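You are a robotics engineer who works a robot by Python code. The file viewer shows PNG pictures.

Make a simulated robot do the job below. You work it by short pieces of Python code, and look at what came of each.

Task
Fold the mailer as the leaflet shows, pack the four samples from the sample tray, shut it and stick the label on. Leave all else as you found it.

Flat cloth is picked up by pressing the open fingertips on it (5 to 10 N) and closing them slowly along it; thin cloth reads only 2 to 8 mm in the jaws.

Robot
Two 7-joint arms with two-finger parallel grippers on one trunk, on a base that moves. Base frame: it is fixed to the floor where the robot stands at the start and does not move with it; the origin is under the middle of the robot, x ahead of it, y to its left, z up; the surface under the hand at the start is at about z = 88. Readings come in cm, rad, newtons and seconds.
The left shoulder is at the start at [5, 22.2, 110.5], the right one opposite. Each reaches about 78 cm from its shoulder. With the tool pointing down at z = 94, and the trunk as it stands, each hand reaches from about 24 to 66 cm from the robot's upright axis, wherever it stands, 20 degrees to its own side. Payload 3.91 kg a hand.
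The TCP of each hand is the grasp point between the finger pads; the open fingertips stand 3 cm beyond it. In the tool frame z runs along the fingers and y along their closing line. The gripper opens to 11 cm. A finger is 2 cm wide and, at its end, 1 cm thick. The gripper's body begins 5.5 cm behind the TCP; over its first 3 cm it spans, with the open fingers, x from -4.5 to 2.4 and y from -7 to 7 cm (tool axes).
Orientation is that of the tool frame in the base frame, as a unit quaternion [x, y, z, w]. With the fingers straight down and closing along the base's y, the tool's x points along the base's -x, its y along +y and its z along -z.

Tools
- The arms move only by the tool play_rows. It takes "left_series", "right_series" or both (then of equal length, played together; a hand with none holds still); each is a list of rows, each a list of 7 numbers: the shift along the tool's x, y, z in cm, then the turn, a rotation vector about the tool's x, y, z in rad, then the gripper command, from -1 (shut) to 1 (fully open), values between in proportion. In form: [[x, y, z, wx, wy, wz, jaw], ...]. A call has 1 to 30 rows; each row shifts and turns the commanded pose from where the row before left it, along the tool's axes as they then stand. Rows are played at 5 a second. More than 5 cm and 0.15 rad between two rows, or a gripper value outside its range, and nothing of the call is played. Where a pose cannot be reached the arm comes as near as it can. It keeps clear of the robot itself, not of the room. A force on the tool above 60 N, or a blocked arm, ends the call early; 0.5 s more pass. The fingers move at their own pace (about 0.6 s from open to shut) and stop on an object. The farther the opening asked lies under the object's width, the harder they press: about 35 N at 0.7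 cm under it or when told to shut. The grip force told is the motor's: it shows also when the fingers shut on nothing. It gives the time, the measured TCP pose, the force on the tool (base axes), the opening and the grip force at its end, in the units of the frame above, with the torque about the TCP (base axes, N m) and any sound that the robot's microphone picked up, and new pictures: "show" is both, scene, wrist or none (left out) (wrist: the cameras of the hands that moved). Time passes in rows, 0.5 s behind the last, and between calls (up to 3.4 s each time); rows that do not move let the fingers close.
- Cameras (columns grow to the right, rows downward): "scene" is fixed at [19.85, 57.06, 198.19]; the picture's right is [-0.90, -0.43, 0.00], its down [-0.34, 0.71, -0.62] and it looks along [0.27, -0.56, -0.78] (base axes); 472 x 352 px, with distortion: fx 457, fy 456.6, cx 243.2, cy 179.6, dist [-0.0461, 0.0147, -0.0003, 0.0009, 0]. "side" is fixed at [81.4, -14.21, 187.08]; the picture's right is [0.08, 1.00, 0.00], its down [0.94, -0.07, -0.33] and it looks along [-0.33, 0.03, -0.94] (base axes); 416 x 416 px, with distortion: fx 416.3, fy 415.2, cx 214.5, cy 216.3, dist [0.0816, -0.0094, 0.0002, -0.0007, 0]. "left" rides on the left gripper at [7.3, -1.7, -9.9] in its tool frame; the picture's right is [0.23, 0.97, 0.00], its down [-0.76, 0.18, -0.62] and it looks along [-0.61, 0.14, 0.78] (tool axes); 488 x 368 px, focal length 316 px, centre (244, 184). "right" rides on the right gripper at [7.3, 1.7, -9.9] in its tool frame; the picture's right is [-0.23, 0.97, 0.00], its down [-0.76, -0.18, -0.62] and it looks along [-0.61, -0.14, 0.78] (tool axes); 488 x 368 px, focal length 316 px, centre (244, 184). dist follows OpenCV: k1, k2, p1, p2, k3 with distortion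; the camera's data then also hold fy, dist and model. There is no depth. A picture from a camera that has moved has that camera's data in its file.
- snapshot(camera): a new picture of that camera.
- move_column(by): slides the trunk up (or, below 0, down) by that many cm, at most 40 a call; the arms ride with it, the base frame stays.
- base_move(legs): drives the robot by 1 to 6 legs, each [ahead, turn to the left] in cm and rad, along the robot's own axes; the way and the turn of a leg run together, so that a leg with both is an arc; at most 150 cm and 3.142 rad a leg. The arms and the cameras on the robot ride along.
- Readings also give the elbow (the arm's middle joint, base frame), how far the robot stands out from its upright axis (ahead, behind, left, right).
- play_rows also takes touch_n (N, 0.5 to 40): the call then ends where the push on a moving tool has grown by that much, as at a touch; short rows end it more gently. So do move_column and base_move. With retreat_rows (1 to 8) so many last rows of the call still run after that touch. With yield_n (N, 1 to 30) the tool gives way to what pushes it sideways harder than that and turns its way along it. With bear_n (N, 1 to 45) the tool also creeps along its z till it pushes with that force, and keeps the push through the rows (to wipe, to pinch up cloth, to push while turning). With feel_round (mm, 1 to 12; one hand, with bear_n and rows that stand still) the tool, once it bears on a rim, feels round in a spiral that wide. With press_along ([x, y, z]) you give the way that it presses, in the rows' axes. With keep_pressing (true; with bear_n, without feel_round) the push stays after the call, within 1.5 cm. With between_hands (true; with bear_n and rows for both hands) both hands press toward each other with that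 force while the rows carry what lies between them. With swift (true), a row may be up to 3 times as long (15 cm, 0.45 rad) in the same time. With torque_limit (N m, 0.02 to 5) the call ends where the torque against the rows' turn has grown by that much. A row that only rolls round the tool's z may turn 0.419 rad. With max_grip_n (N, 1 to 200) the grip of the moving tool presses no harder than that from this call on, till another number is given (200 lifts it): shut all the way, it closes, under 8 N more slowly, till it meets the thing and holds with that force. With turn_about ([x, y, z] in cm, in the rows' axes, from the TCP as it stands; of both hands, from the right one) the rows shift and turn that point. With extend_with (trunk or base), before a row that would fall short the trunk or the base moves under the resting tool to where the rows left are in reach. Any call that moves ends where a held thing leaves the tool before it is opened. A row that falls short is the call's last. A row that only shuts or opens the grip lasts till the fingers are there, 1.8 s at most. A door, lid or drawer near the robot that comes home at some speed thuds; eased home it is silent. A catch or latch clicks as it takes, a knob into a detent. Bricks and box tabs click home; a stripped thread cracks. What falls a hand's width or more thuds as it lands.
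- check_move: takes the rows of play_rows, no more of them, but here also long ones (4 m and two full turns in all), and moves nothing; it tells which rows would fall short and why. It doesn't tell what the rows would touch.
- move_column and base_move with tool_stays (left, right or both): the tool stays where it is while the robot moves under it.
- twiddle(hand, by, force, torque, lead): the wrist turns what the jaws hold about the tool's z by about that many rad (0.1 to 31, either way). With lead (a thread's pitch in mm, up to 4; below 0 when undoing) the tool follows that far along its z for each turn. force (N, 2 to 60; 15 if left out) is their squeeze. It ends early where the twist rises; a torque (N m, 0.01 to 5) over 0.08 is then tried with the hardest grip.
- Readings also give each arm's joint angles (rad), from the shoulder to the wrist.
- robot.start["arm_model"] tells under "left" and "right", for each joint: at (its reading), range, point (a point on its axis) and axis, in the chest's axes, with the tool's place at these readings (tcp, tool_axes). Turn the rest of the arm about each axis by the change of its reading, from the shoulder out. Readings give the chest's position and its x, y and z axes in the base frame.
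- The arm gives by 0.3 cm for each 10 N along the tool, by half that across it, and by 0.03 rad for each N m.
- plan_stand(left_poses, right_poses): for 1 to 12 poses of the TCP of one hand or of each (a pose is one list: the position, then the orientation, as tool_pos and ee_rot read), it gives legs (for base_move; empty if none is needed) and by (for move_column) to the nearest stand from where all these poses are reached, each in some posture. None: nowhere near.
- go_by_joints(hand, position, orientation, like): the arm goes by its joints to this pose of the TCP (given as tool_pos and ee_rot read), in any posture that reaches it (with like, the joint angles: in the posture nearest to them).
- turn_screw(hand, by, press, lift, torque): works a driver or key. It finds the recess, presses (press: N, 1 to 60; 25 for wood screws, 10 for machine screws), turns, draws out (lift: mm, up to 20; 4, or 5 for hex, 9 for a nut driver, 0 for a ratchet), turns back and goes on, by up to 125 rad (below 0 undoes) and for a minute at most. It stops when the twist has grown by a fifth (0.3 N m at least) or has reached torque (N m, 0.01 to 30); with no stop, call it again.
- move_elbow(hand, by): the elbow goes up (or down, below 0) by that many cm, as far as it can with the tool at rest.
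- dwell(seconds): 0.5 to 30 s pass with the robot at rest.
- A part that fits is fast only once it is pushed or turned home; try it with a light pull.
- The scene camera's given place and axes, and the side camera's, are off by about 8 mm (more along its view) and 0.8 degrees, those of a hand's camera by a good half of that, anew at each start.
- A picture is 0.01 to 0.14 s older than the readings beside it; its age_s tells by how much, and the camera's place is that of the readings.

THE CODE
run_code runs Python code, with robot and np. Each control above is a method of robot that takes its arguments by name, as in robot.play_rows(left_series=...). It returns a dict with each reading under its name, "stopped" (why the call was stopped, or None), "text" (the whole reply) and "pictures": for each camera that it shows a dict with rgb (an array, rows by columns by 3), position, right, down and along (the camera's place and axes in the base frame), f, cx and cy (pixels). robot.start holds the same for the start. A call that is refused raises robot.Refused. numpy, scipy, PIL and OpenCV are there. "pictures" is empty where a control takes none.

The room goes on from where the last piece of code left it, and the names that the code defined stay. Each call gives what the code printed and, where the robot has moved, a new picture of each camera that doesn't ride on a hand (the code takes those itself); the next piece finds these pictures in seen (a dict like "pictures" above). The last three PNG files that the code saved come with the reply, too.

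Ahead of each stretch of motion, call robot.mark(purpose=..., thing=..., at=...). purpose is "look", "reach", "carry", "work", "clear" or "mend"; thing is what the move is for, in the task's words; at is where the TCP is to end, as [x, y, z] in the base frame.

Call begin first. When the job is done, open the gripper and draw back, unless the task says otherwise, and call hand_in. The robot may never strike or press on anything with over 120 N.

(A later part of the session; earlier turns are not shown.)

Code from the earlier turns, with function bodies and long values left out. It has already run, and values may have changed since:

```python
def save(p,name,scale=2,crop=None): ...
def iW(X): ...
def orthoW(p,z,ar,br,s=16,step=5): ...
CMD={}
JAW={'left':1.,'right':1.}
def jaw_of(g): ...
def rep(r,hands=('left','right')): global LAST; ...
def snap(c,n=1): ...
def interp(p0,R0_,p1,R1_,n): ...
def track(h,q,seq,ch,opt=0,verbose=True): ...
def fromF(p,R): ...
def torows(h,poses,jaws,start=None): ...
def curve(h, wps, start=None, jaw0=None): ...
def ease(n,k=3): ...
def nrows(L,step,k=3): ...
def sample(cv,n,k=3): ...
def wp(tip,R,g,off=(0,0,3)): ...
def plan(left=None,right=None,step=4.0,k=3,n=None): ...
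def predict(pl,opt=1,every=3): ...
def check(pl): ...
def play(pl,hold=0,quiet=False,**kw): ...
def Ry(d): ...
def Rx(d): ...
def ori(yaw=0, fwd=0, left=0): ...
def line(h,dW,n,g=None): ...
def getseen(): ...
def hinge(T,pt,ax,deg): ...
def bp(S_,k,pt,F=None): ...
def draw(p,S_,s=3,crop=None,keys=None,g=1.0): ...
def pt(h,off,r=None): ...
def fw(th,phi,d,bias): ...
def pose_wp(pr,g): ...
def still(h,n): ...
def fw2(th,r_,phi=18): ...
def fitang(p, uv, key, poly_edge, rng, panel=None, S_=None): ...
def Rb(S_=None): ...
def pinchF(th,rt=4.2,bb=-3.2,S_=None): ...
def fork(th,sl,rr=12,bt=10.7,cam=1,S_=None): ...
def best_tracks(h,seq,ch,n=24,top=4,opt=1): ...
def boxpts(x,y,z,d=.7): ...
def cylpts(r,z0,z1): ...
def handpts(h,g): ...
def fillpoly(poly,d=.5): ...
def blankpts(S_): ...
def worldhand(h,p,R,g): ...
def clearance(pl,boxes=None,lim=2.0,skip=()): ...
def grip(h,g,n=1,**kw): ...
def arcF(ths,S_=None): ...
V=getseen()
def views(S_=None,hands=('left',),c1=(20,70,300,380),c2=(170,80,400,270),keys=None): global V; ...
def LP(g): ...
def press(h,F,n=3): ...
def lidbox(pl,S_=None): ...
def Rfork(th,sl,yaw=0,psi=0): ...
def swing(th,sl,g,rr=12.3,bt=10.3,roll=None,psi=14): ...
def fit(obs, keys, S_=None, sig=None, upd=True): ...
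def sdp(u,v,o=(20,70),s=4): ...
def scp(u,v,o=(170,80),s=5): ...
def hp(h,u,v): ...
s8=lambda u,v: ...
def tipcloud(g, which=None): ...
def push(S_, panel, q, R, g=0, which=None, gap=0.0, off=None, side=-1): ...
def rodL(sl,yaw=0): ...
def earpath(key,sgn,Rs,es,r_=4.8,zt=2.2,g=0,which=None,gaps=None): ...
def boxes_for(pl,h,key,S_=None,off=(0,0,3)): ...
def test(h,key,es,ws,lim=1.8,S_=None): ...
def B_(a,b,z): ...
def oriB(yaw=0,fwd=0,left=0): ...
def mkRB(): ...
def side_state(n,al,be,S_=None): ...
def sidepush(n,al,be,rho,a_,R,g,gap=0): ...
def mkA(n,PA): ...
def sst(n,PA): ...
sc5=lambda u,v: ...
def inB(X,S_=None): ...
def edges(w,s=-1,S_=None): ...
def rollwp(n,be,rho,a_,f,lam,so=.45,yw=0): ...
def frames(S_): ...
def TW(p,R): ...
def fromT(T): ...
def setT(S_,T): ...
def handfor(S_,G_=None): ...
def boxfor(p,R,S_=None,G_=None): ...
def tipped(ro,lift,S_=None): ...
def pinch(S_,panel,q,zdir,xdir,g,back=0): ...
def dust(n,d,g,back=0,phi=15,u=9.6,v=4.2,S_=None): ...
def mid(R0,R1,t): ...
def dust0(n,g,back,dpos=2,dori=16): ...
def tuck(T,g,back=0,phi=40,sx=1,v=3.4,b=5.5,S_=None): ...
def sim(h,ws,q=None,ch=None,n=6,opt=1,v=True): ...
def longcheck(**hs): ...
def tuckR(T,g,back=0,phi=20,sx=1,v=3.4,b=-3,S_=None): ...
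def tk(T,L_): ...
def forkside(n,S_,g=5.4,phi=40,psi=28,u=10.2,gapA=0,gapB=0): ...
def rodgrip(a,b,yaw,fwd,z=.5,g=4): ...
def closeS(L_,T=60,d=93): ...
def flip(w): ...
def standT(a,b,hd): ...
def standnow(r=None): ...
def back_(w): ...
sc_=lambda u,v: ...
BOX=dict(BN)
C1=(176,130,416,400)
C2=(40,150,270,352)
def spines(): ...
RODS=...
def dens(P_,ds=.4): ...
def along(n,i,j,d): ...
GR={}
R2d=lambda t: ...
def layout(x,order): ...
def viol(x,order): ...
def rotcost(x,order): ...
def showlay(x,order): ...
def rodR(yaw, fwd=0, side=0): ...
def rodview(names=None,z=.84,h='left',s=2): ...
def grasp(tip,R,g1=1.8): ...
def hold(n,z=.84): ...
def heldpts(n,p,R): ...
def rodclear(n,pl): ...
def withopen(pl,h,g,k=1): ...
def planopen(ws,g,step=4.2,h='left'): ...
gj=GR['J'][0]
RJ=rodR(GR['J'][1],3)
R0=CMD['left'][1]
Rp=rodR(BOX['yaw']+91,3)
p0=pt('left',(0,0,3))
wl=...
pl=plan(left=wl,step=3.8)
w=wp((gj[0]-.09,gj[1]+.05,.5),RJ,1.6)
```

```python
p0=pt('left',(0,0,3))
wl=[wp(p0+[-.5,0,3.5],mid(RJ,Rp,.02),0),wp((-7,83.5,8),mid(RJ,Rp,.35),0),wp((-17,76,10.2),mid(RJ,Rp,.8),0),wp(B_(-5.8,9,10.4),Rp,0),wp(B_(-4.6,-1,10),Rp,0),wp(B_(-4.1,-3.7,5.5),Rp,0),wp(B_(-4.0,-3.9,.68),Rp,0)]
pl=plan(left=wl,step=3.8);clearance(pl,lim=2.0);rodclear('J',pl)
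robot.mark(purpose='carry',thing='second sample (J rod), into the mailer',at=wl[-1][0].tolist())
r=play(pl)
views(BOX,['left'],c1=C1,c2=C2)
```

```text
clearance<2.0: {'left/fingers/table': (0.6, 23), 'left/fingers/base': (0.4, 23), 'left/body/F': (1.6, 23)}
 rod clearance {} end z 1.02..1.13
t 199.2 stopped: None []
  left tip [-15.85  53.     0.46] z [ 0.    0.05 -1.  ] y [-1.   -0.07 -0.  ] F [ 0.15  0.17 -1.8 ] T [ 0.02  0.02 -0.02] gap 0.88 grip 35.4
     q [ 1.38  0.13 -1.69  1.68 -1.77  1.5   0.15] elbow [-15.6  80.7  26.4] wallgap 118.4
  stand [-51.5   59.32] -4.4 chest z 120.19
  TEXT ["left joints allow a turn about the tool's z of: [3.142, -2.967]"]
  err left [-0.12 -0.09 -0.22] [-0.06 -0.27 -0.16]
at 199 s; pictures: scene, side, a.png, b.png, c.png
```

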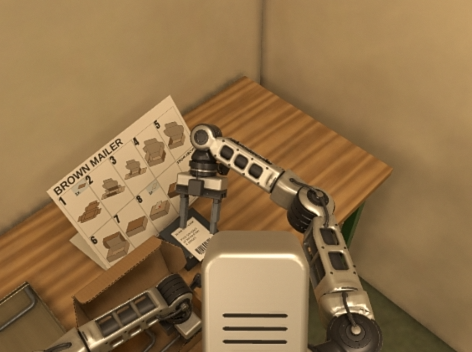

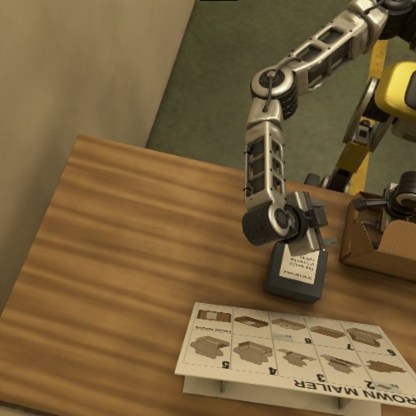

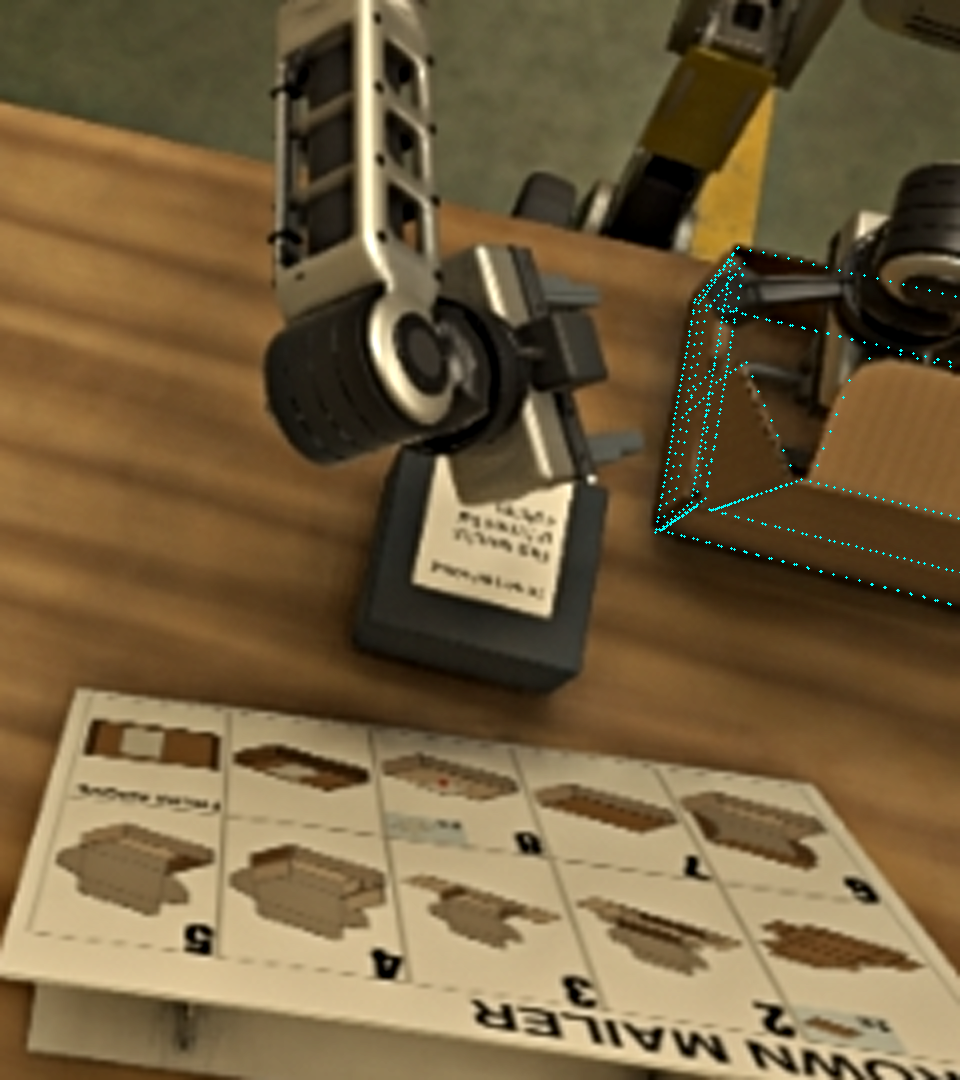

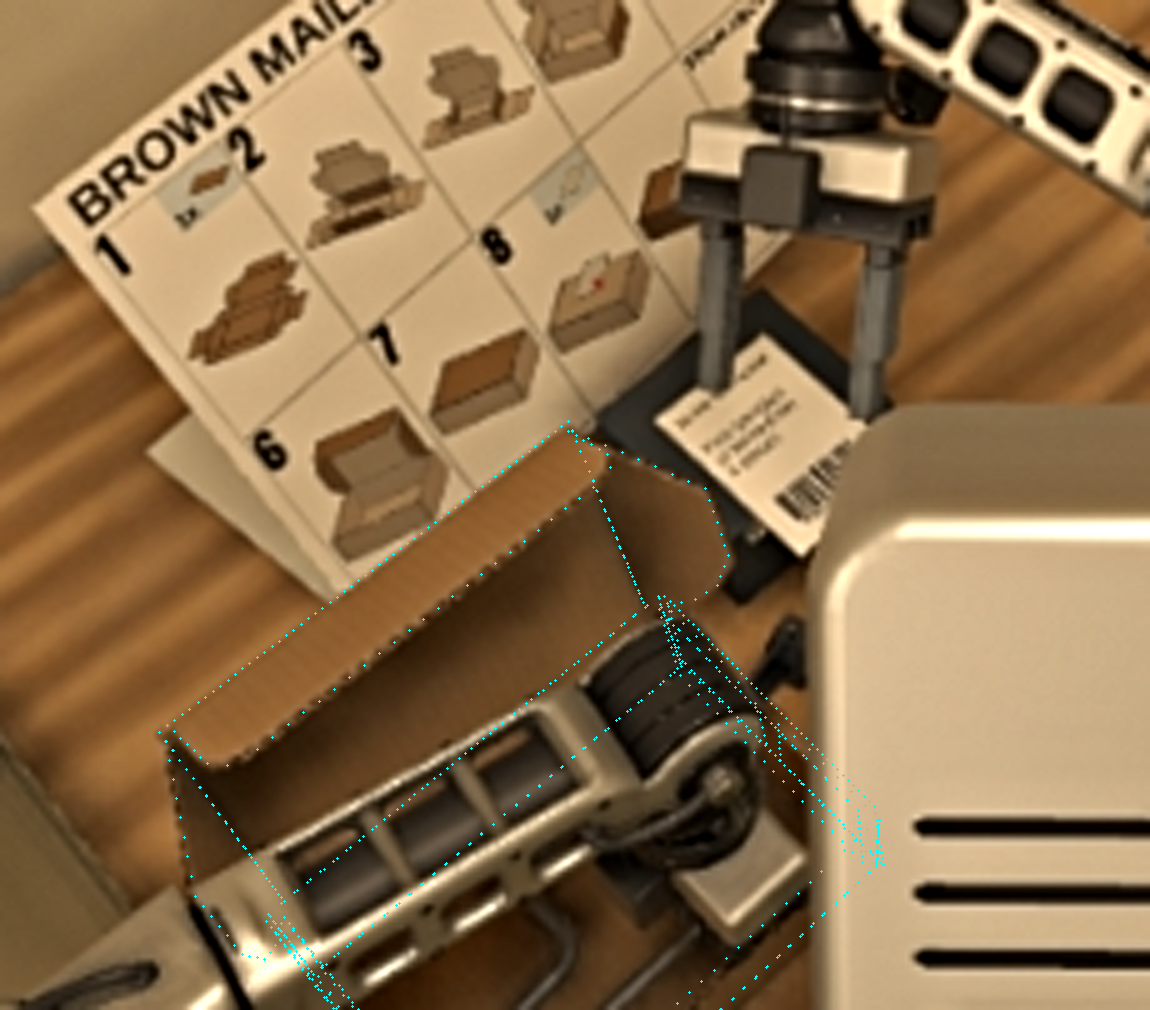

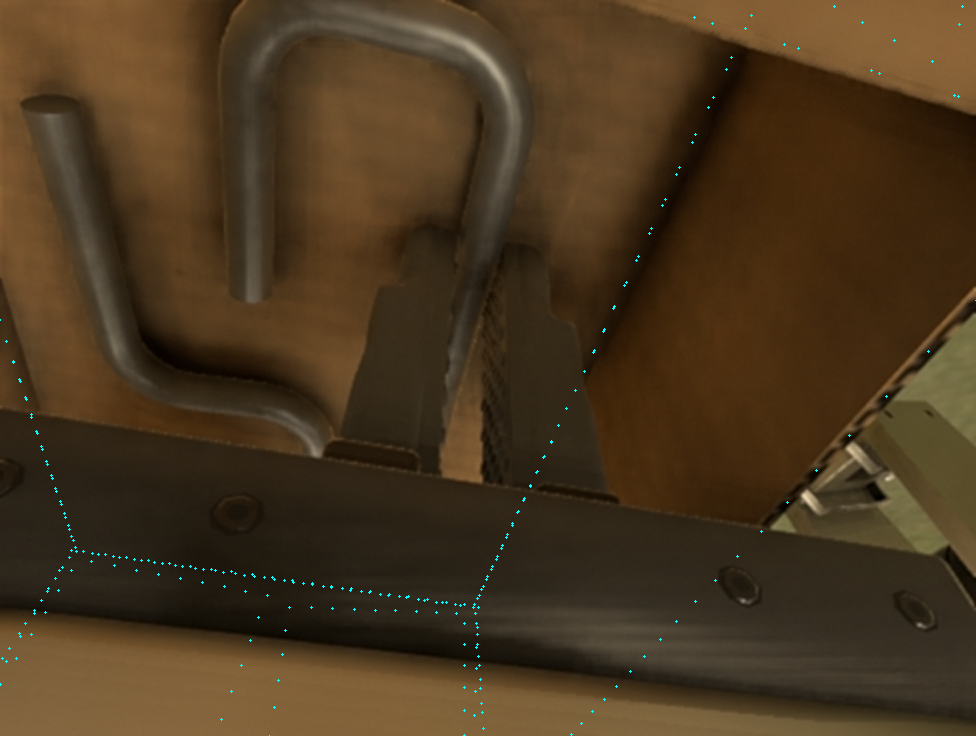

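```python
gl=GR['L'][0];R0=CMD['left'][1]
for sd_ in(8,11,14):
    print(sd_,end='');longcheck(left=[wp(B_(-5,0,10),R0,3),wp((*gl,.5),rodR(92,0,-sd_),3)]);sim('left',[wp(B_(-5,0,10),R0,3),wp((*gl,.5),rodR(92,0,-sd_),3)])
RL_=rodR(92,0,-12)
wl=[wp(B_(-4,-3.7,3.5),R0,2.6),wp(B_(-4.8,0,9),R0,2.8),wp(B_(-5.6,13,9.8),mid(R0,RL_,.3),2.8),wp((-13,82,9),mid(R0,RL_,.6),2.8),wp((5,82.5,6.5),RL_,2.8),wp((gl[0]-.9,gl[1],4),RL_,2.8),wp((gl[0],gl[1],1.5),RL_,2.8)]
pl=planopen(wl,2.4,step=4.6);clearance(pl,lim=2.5);check(pl)
```

```text
8  robot: every row is in reach
     [ 1.73  0.25 -1.74  1.89 -1.45  1.46  0.2 ] e 0.000 m 0.55 elb [-15.  84.  37.] wr [-17.  56.  32.]
     [ 1.4   0.34 -1.56  0.52 -1.65  1.27 -1.26] e 0.000 m 0.49 elb [-16.  87.  27.] wr [12. 81. 22.]
11  robot: every row is in reach
     [ 1.73  0.25 -1.74  1.89 -1.45  1.46  0.2 ] e 0.000 m 0.55 elb [-15.  84.  37.] wr [-17.  56.  32.]
     [ 1.39  0.42 -1.58  0.68 -1.69  1.22 -1.17] e 0.000 m 0.65 elb [-16.  89.  27.] wr [11. 81. 22.]
14  robot: every row is in reach
     [ 1.73  0.25 -1.74  1.89 -1.45  1.46  0.2 ] e 0.000 m 0.55 elb [-15.  84.  37.] wr [-17.  56.  32.]
     [ 1.39  0.47 -1.6   0.8  -1.72  1.16 -1.09] e 0.000 m 0.77 elb [-17.  91.  27.] wr [10. 81. 22.]
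 clearance<2.5: {'left/body/F': (1.6, 0), 'left/fingers/base': (0.4, 0), 'left/fingers/F': (1.1, 0), 'left/fingers/table': (0.6, 0), 'left/fingers/p1L': (2.2, 6), 'left/fingers/p2L': (2.4, 5), 'left/fingers/eFL': (2.4, 6), 'left/fingers/sL': (2.2, 6), 'left/cam/dL': (1.2, 10)}
 pred left 18 rows [ 1.41  0.45 -1.59  0.75 -1.69  1.22 -1.13] e 0.000 margin 0.17 wallgap 91 elbow [-17.  90.  28.] wrist [11. 81. 23.]
every row is in reach
at 199 s; pictures: scene, side
```

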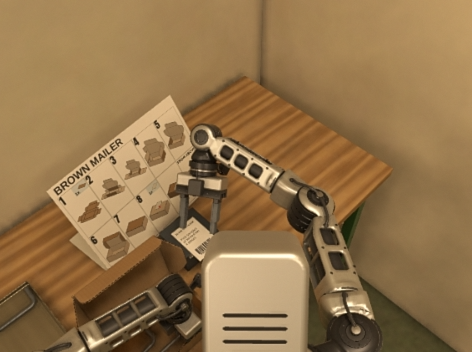

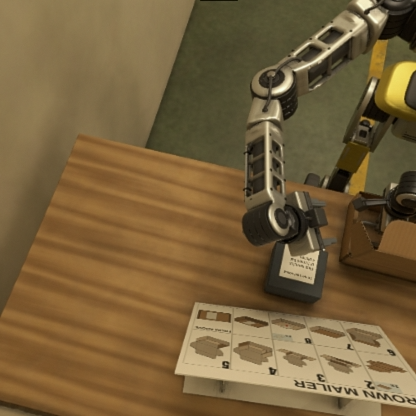

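```python
RL_=rodR(92,0,-9)
wl=[wp(B_(-3.9,-3.7,3.5),R0,2.6),wp(B_(-4.3,0,9.3),R0,2.8),wp(B_(-5.6,13,10.2),mid(R0,RL_,.3),2.8),wp((-13.5,83.5,9),mid(R0,RL_,.6),2.8),wp((2,85,7),RL_,2.8),wp((gl[0]-.9,gl[1]+.2,4),RL_,2.8),wp((gl[0],gl[1],1.5),RL_,2.8)]
pl=planopen(wl,2.4,step=4.6);clearance(pl,lim=2.5)
robot.mark(purpose='reach',thing='third sample (L rod) on the sample tray',at=wl[-1][0].tolist())
r=play(pl)
views(BOX,[],c1=C1,c2=C2);save(rodview('LU',z=.7),'c.png',1)
```

```text
clearance<2.5: {'left/body/F': (1.6, 0), 'left/fingers/base': (0.4, 0), 'left/fingers/F': (1.1, 0), 'left/fingers/table': (0.6, 0)}
t 203.8 stopped: None []
  left tip [15.24 81.34  1.29] z [ 0.16  0.01 -0.99] y [-0.99 -0.04 -0.16] F [ 0.37  0.92 -0.2 ] T [-0.01 -0.01  0.03] gap 2.7 grip 0.0
     q [ 1.39  0.36 -1.49  0.58 -1.73  1.29 -1.23] elbow [-16.1  87.6  27.3] wallgap 125.4
  stand [-51.51  59.31] -4.4 chest z 120.33
  TEXT ["left joints allow a turn about the tool's z of: [1.745, -4.189]"]
  err left [ 0.15 -0.12 -0.21] [ 0.17 -0.03  0.09]
at 204 s; pictures: scene, side, a.png, b.png, c.png
```

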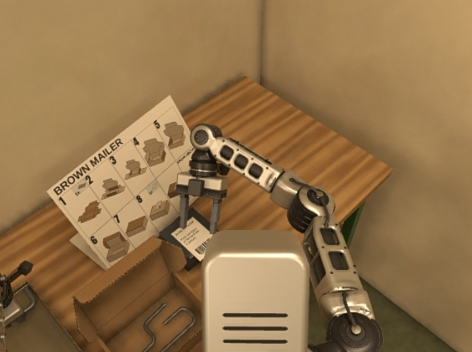

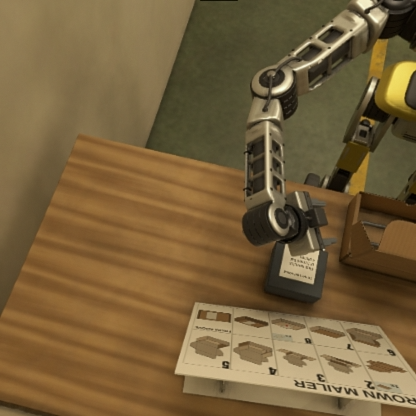

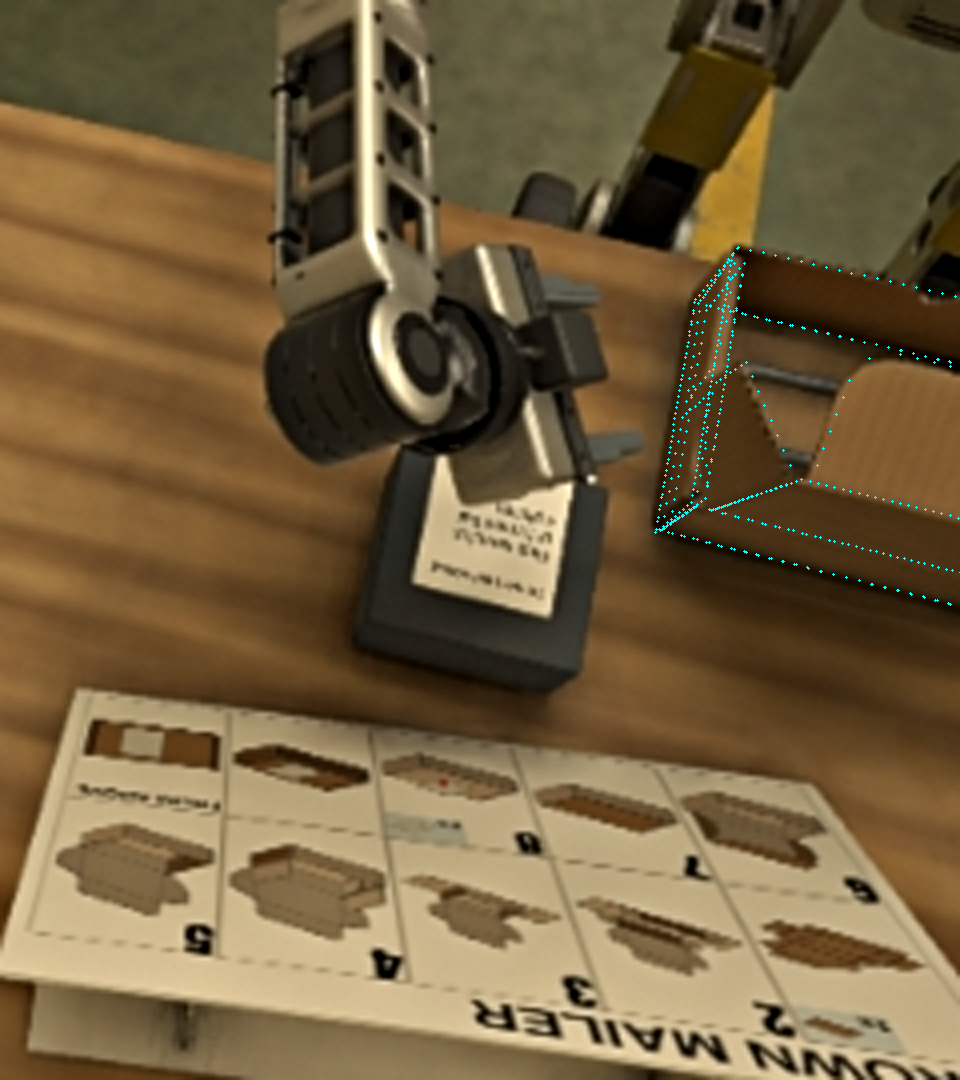

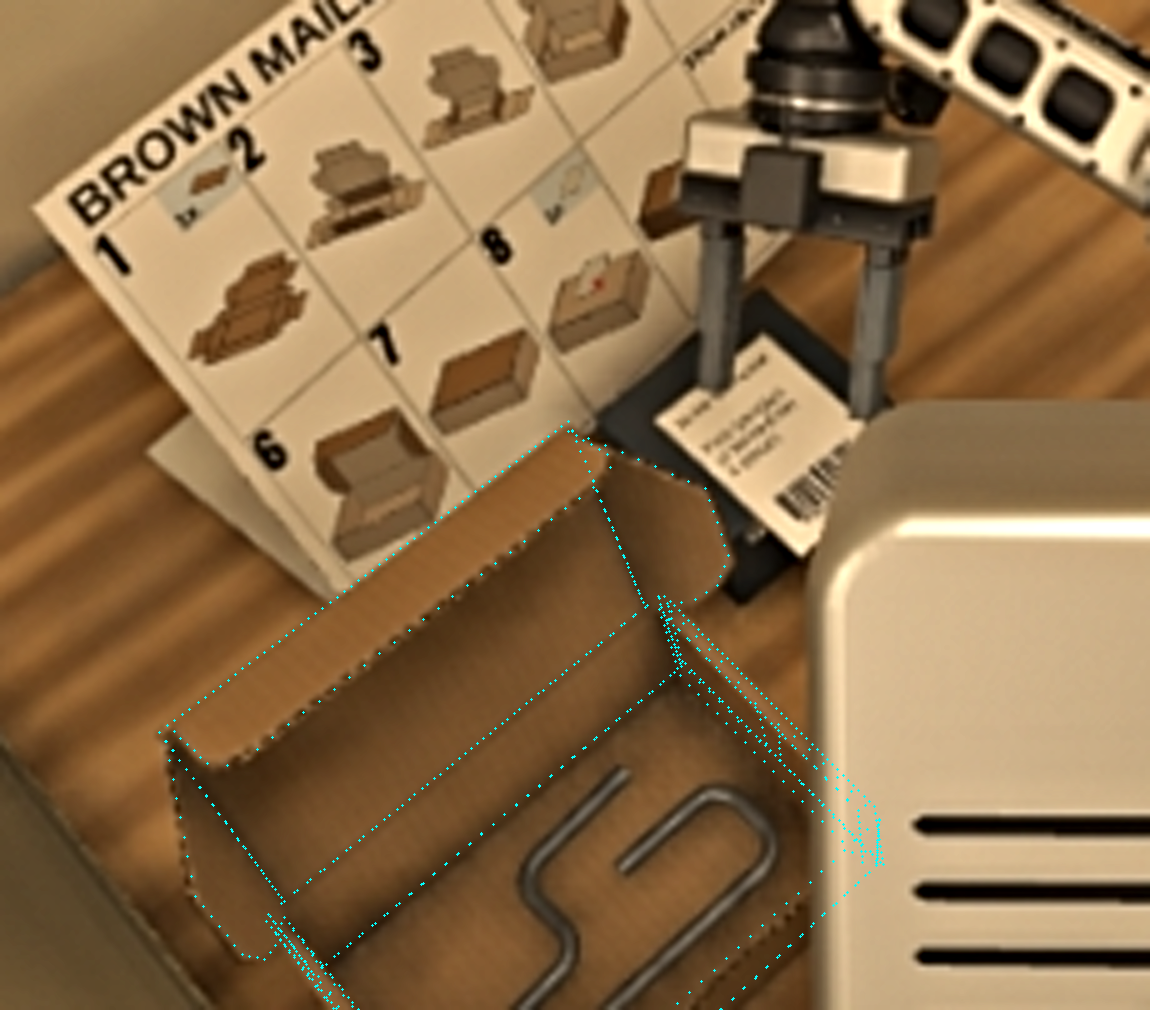

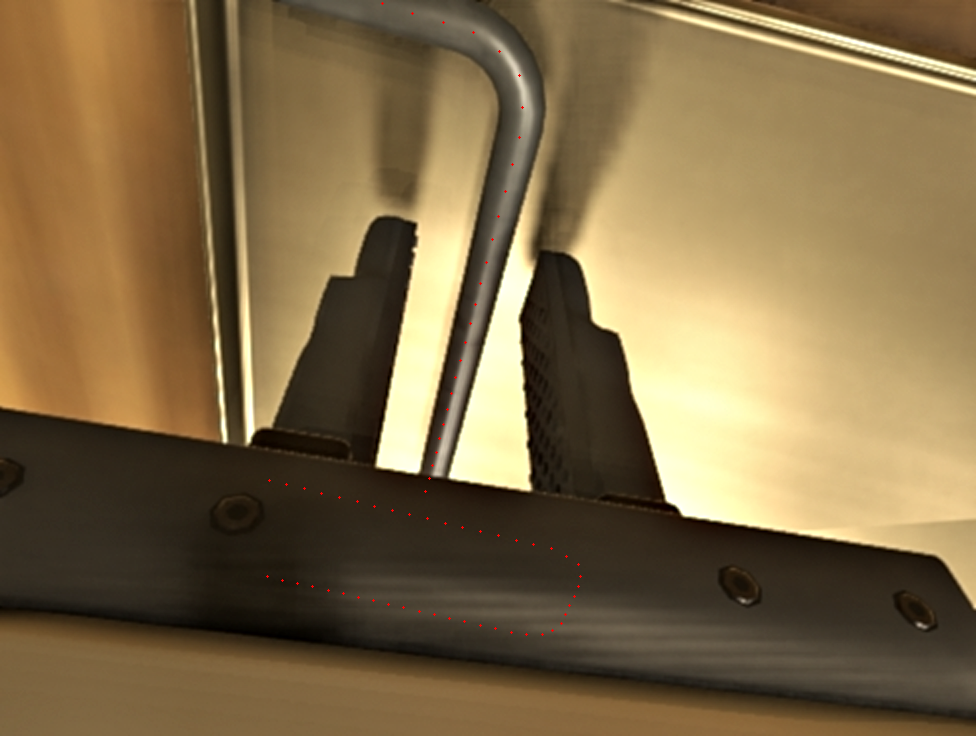

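```python
def grasp2(tip,R):
    e=pt('left',(0,0,3))-iW(CMD['left'][0]+3*CMD['left'][1][:,2]);w=wp(np.array(tip)-e,R,1.7)
    return play({'left':([w[:2]]*5,[jaw_of(2.2),jaw_of(1.7),jaw_of(1.7),-1.,-1.])})
r=grasp2((gl[0]+.02,gl[1]-.1,.5),RL_);hold('L',.7)
Rp=rodR(BOX['yaw']+81,0,-9);p0=pt('left',(0,0,3))
wl=[wp(p0+[-.6,.3,3.5],RL_,0),wp((2,85,7.5),RL_,0),wp((-14,84,10),RL_,0),wp(B_(-5,13,10.6),mid(RL_,Rp,.3),0),wp(B_(-3.2,2,10.2),mid(RL_,Rp,.8),0),wp(B_(-.3,-.8,6.5),Rp,0),wp(B_(.9,-1,1.75),Rp,0)]
pl=plan(left=wl,step=4.0);clearance(pl,lim=2.5);rodclear('L',pl);check(pl)
save(rodview('LU',z=.7),'c.png',1)
```

```text
t 205.1 stopped: None []
  left tip [15.12 81.38  0.7 ] z [ 0.16  0.01 -0.99] y [-0.99 -0.04 -0.16] F [-0.46 -0.19  0.  ] T [-0.06 -0.    0.01] gap 0.9 grip 34.7
     q [ 1.39  0.38 -1.5   0.61 -1.72  1.29 -1.21] elbow [-16.1  88.   26.5] wallgap 125.8
  stand [-51.5   59.32] -4.4 chest z 119.66
  TEXT ["left joints allow a turn about the tool's z of: [1.745, -4.189]"]
  err left [ 0.16 -0.08 -0.02] [ 0.1  -0.13  0.08]
 clearance<2.5: {'left/fingers/table': (1.6, 19), 'left/body/L': (1.7, 19), 'left/fingers/base': (1.3, 19), 'left/body/F': (1.7, 19)}
 rod clearance {'tray': (0.3, 0), 'B': (1.2, 19)} end z 1.74..1.76
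 pred left 20 rows [ 1.55  0.26 -1.82  1.79 -1.81  1.33 -0.02] e 0.000 margin 0.11 wallgap 95 elbow [-15.  85.  30.] wrist [-14.  57.  23.]
every row is in reach
at 205 s; pictures: scene, side, c.png
```

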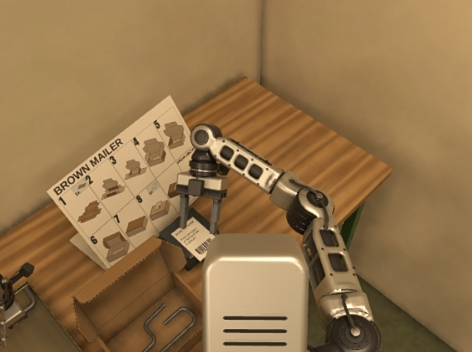

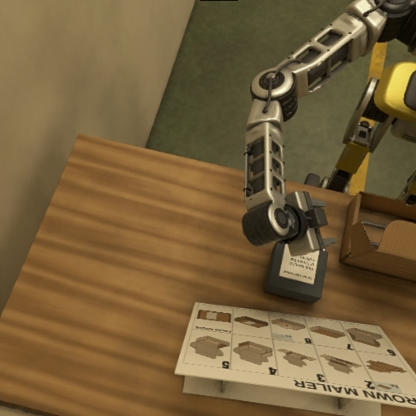

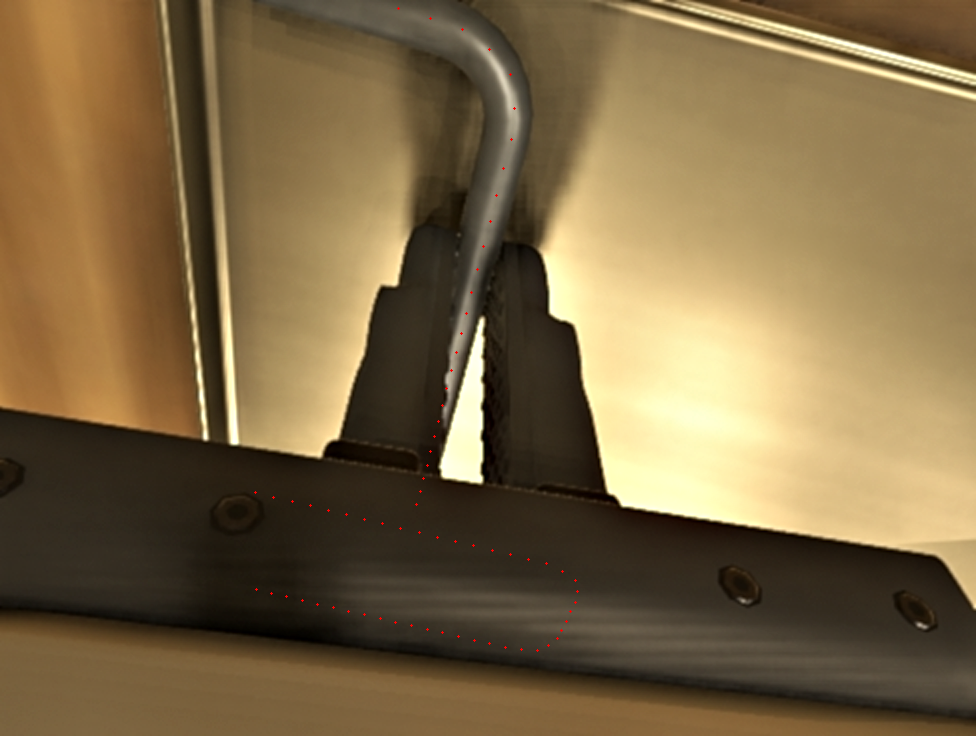

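```python
robot.mark(purpose='carry',thing='third sample (L rod), into the mailer',at=wl[-1][0].tolist())
r=play(pl)
views(BOX,['left'],c1=C1,c2=C2)
```

```text
t 209.5 stopped: None []
  left tip [-10.96  56.34   1.74] z [ 0.15 -0.02 -0.99] y [-0.98  0.1  -0.15] F [ 0.2 -1.  -0.7] T [0.05 0.   0.04] gap 0.9 grip 35.0
     q [ 1.35  0.29 -1.63  1.79 -1.96  1.49 -0.07] elbow [-16.1  85.4  26.4] wallgap 123.2
  stand [-51.5   59.32] -4.4 chest z 120.58
  TEXT ["left joints allow a turn about the tool's z of: [2.967, -3.316]"]
  err left [ 0.06  0.07 -0.01] [-0.07  0.12 -0.09]
at 210 s; pictures: scene, side, a.png, b.png, c.png
```

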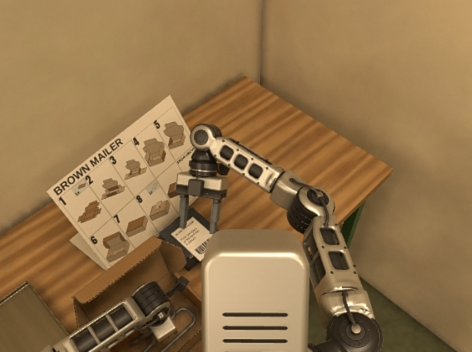

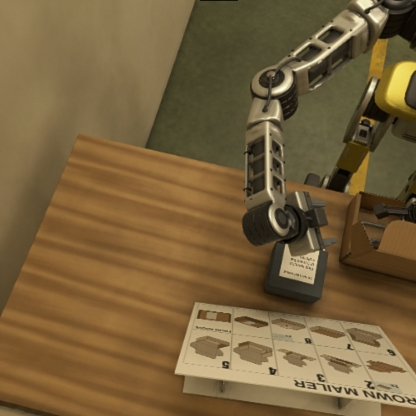

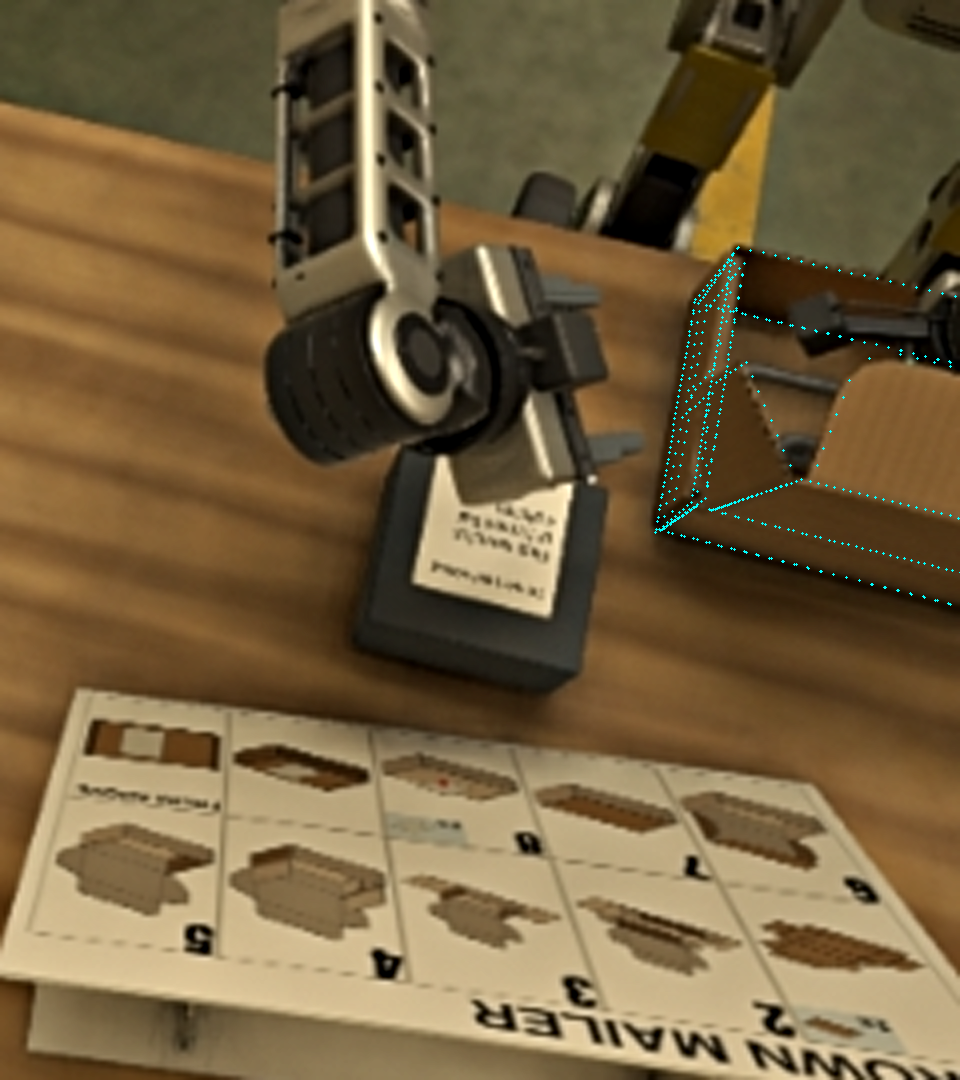

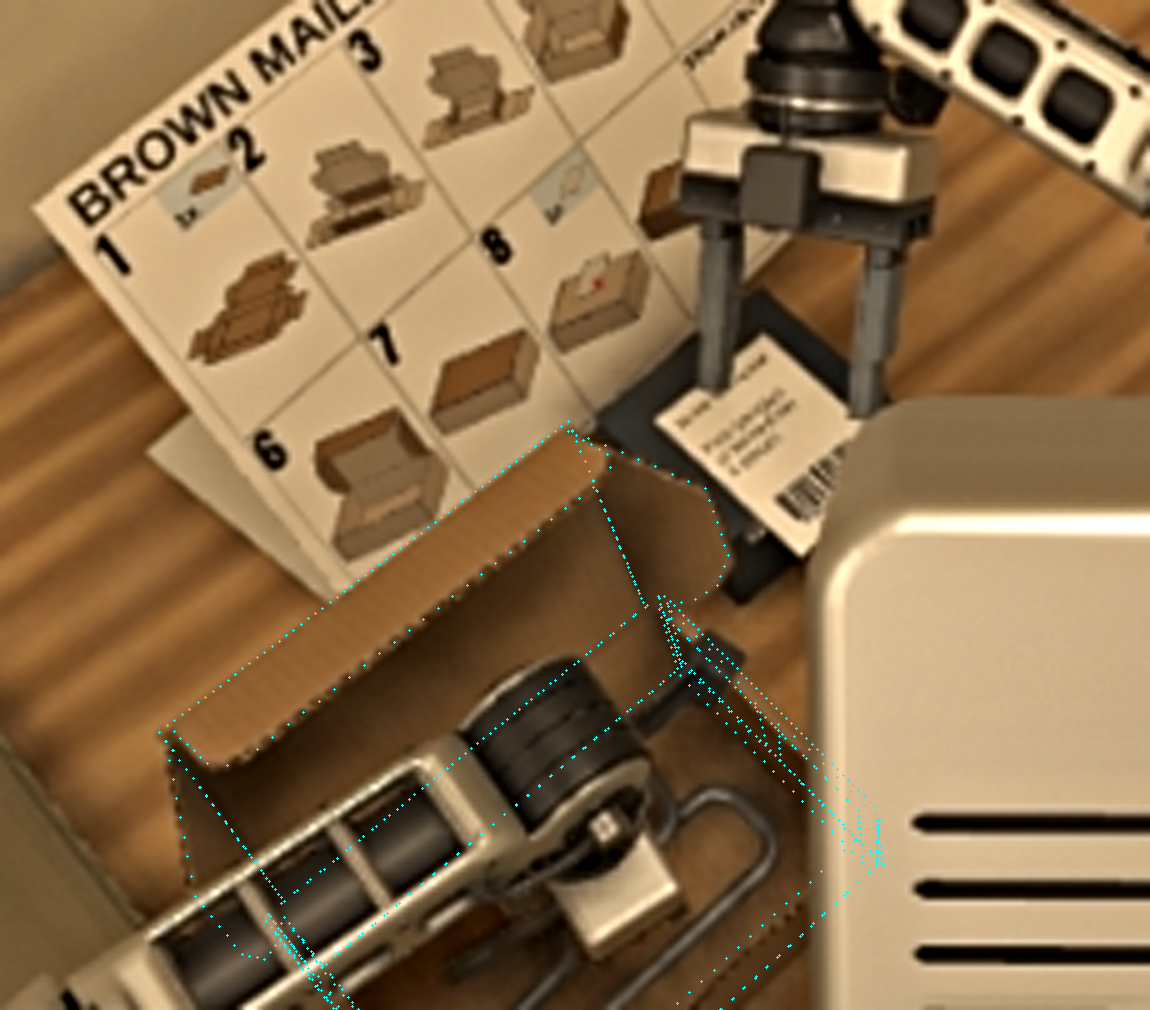

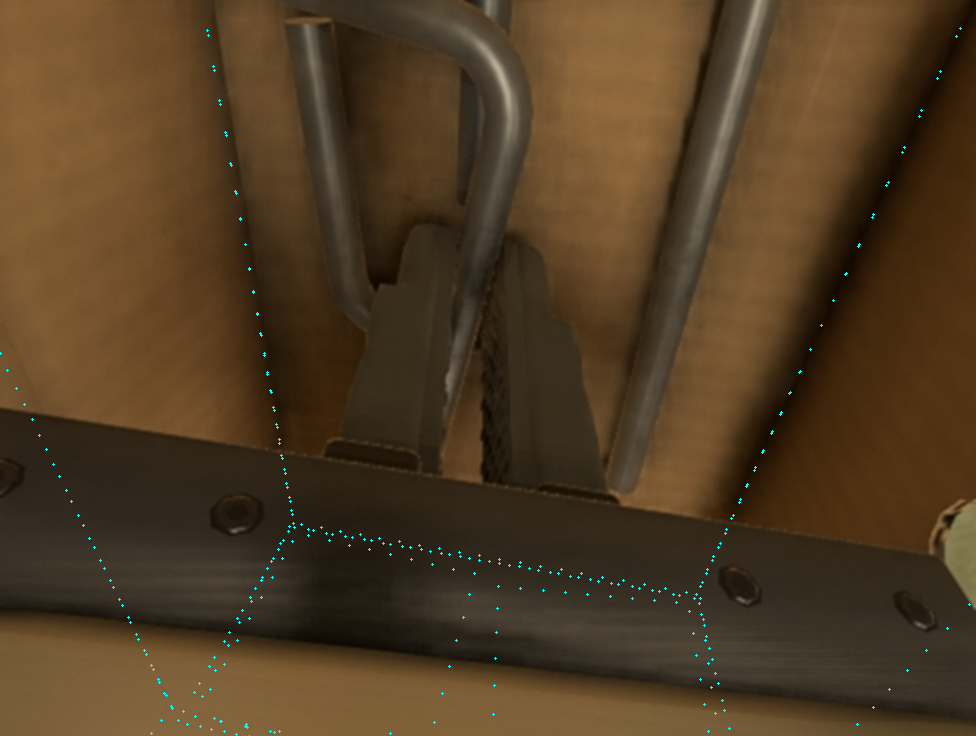

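```python
RODS['U']=[(19.75,97.8),(8.1,96.45),(8.6,90.9),(20,91.95)];gu=np.array([8.35,93.68]);RU=rodR(95,0,-4);R0=CMD['left'][1]
wl=[wp(B_(.4,-.9,4.5),R0,2.6),wp(B_(-2.6,2,9.3),R0,2.8),wp(B_(-5.2,13,10.2),mid(R0,RU,.3),2.8),wp((-13.5,85,9),mid(R0,RU,.6),2.8),wp((-1,91.5,6.5),RU,2.8),wp((gu[0]-.6,gu[1],3.8),RU,2.8),wp((gu[0],gu[1],1.3),RU,2.8)]
pl=planopen(wl,2.4,step=4.6);clearance(pl,lim=2.5);predict(pl)
robot.mark(purpose='reach',thing='fourth sample (U rod) on the sample tray',at=wl[-1][0].tolist())
r=play(pl)
views(BOX,[],c1=C1,c2=C2);save(rodview('U',z=.8),'c.png',1)
```

```text
clearance<2.5: {'left/body/F': (1.7, 0), 'left/body/L': (1.7, 0), 'left/fingers/base': (1.2, 0), 'left/fingers/table': (1.1, 16), 'left/fingers/F': (2.4, 5), 'left/fingers/sL': (2.3, 5), 'left/fingers/p1L': (2.3, 5), 'left/fingers/p2L': (2.3, 5)}
 pred left 17 rows [ 1.41  0.78 -1.63  0.96 -1.59  1.31 -1.22] e 0.000 margin 0.13 wallgap 95 elbow [-21.  99.  29.] wrist [ 7. 94. 23.]
t 213.7 stopped: None []
  left tip [ 8.41 93.65  1.34] z [ 0.07  0.   -1.  ] y [-0.99 -0.08 -0.07] F [-0.12 -0.48  1.6 ] T [ 0.03 -0.03  0.03] gap 2.79 grip 0.0
     q [ 1.32  0.78 -1.44  0.96 -1.71  1.37 -1.23] elbow [-21.3  98.9  27.4] wallgap 137.0
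  stand [-51.51  59.31] -4.4 chest z 120.76
  TEXT ["left joints allow a turn about the tool's z of: [1.745, -4.189]"]
  err left [ 0.06 -0.02  0.04] [-0.15 -0.14 -0.33]
at 214 s; pictures: scene, side, a.png, b.png, c.png
```

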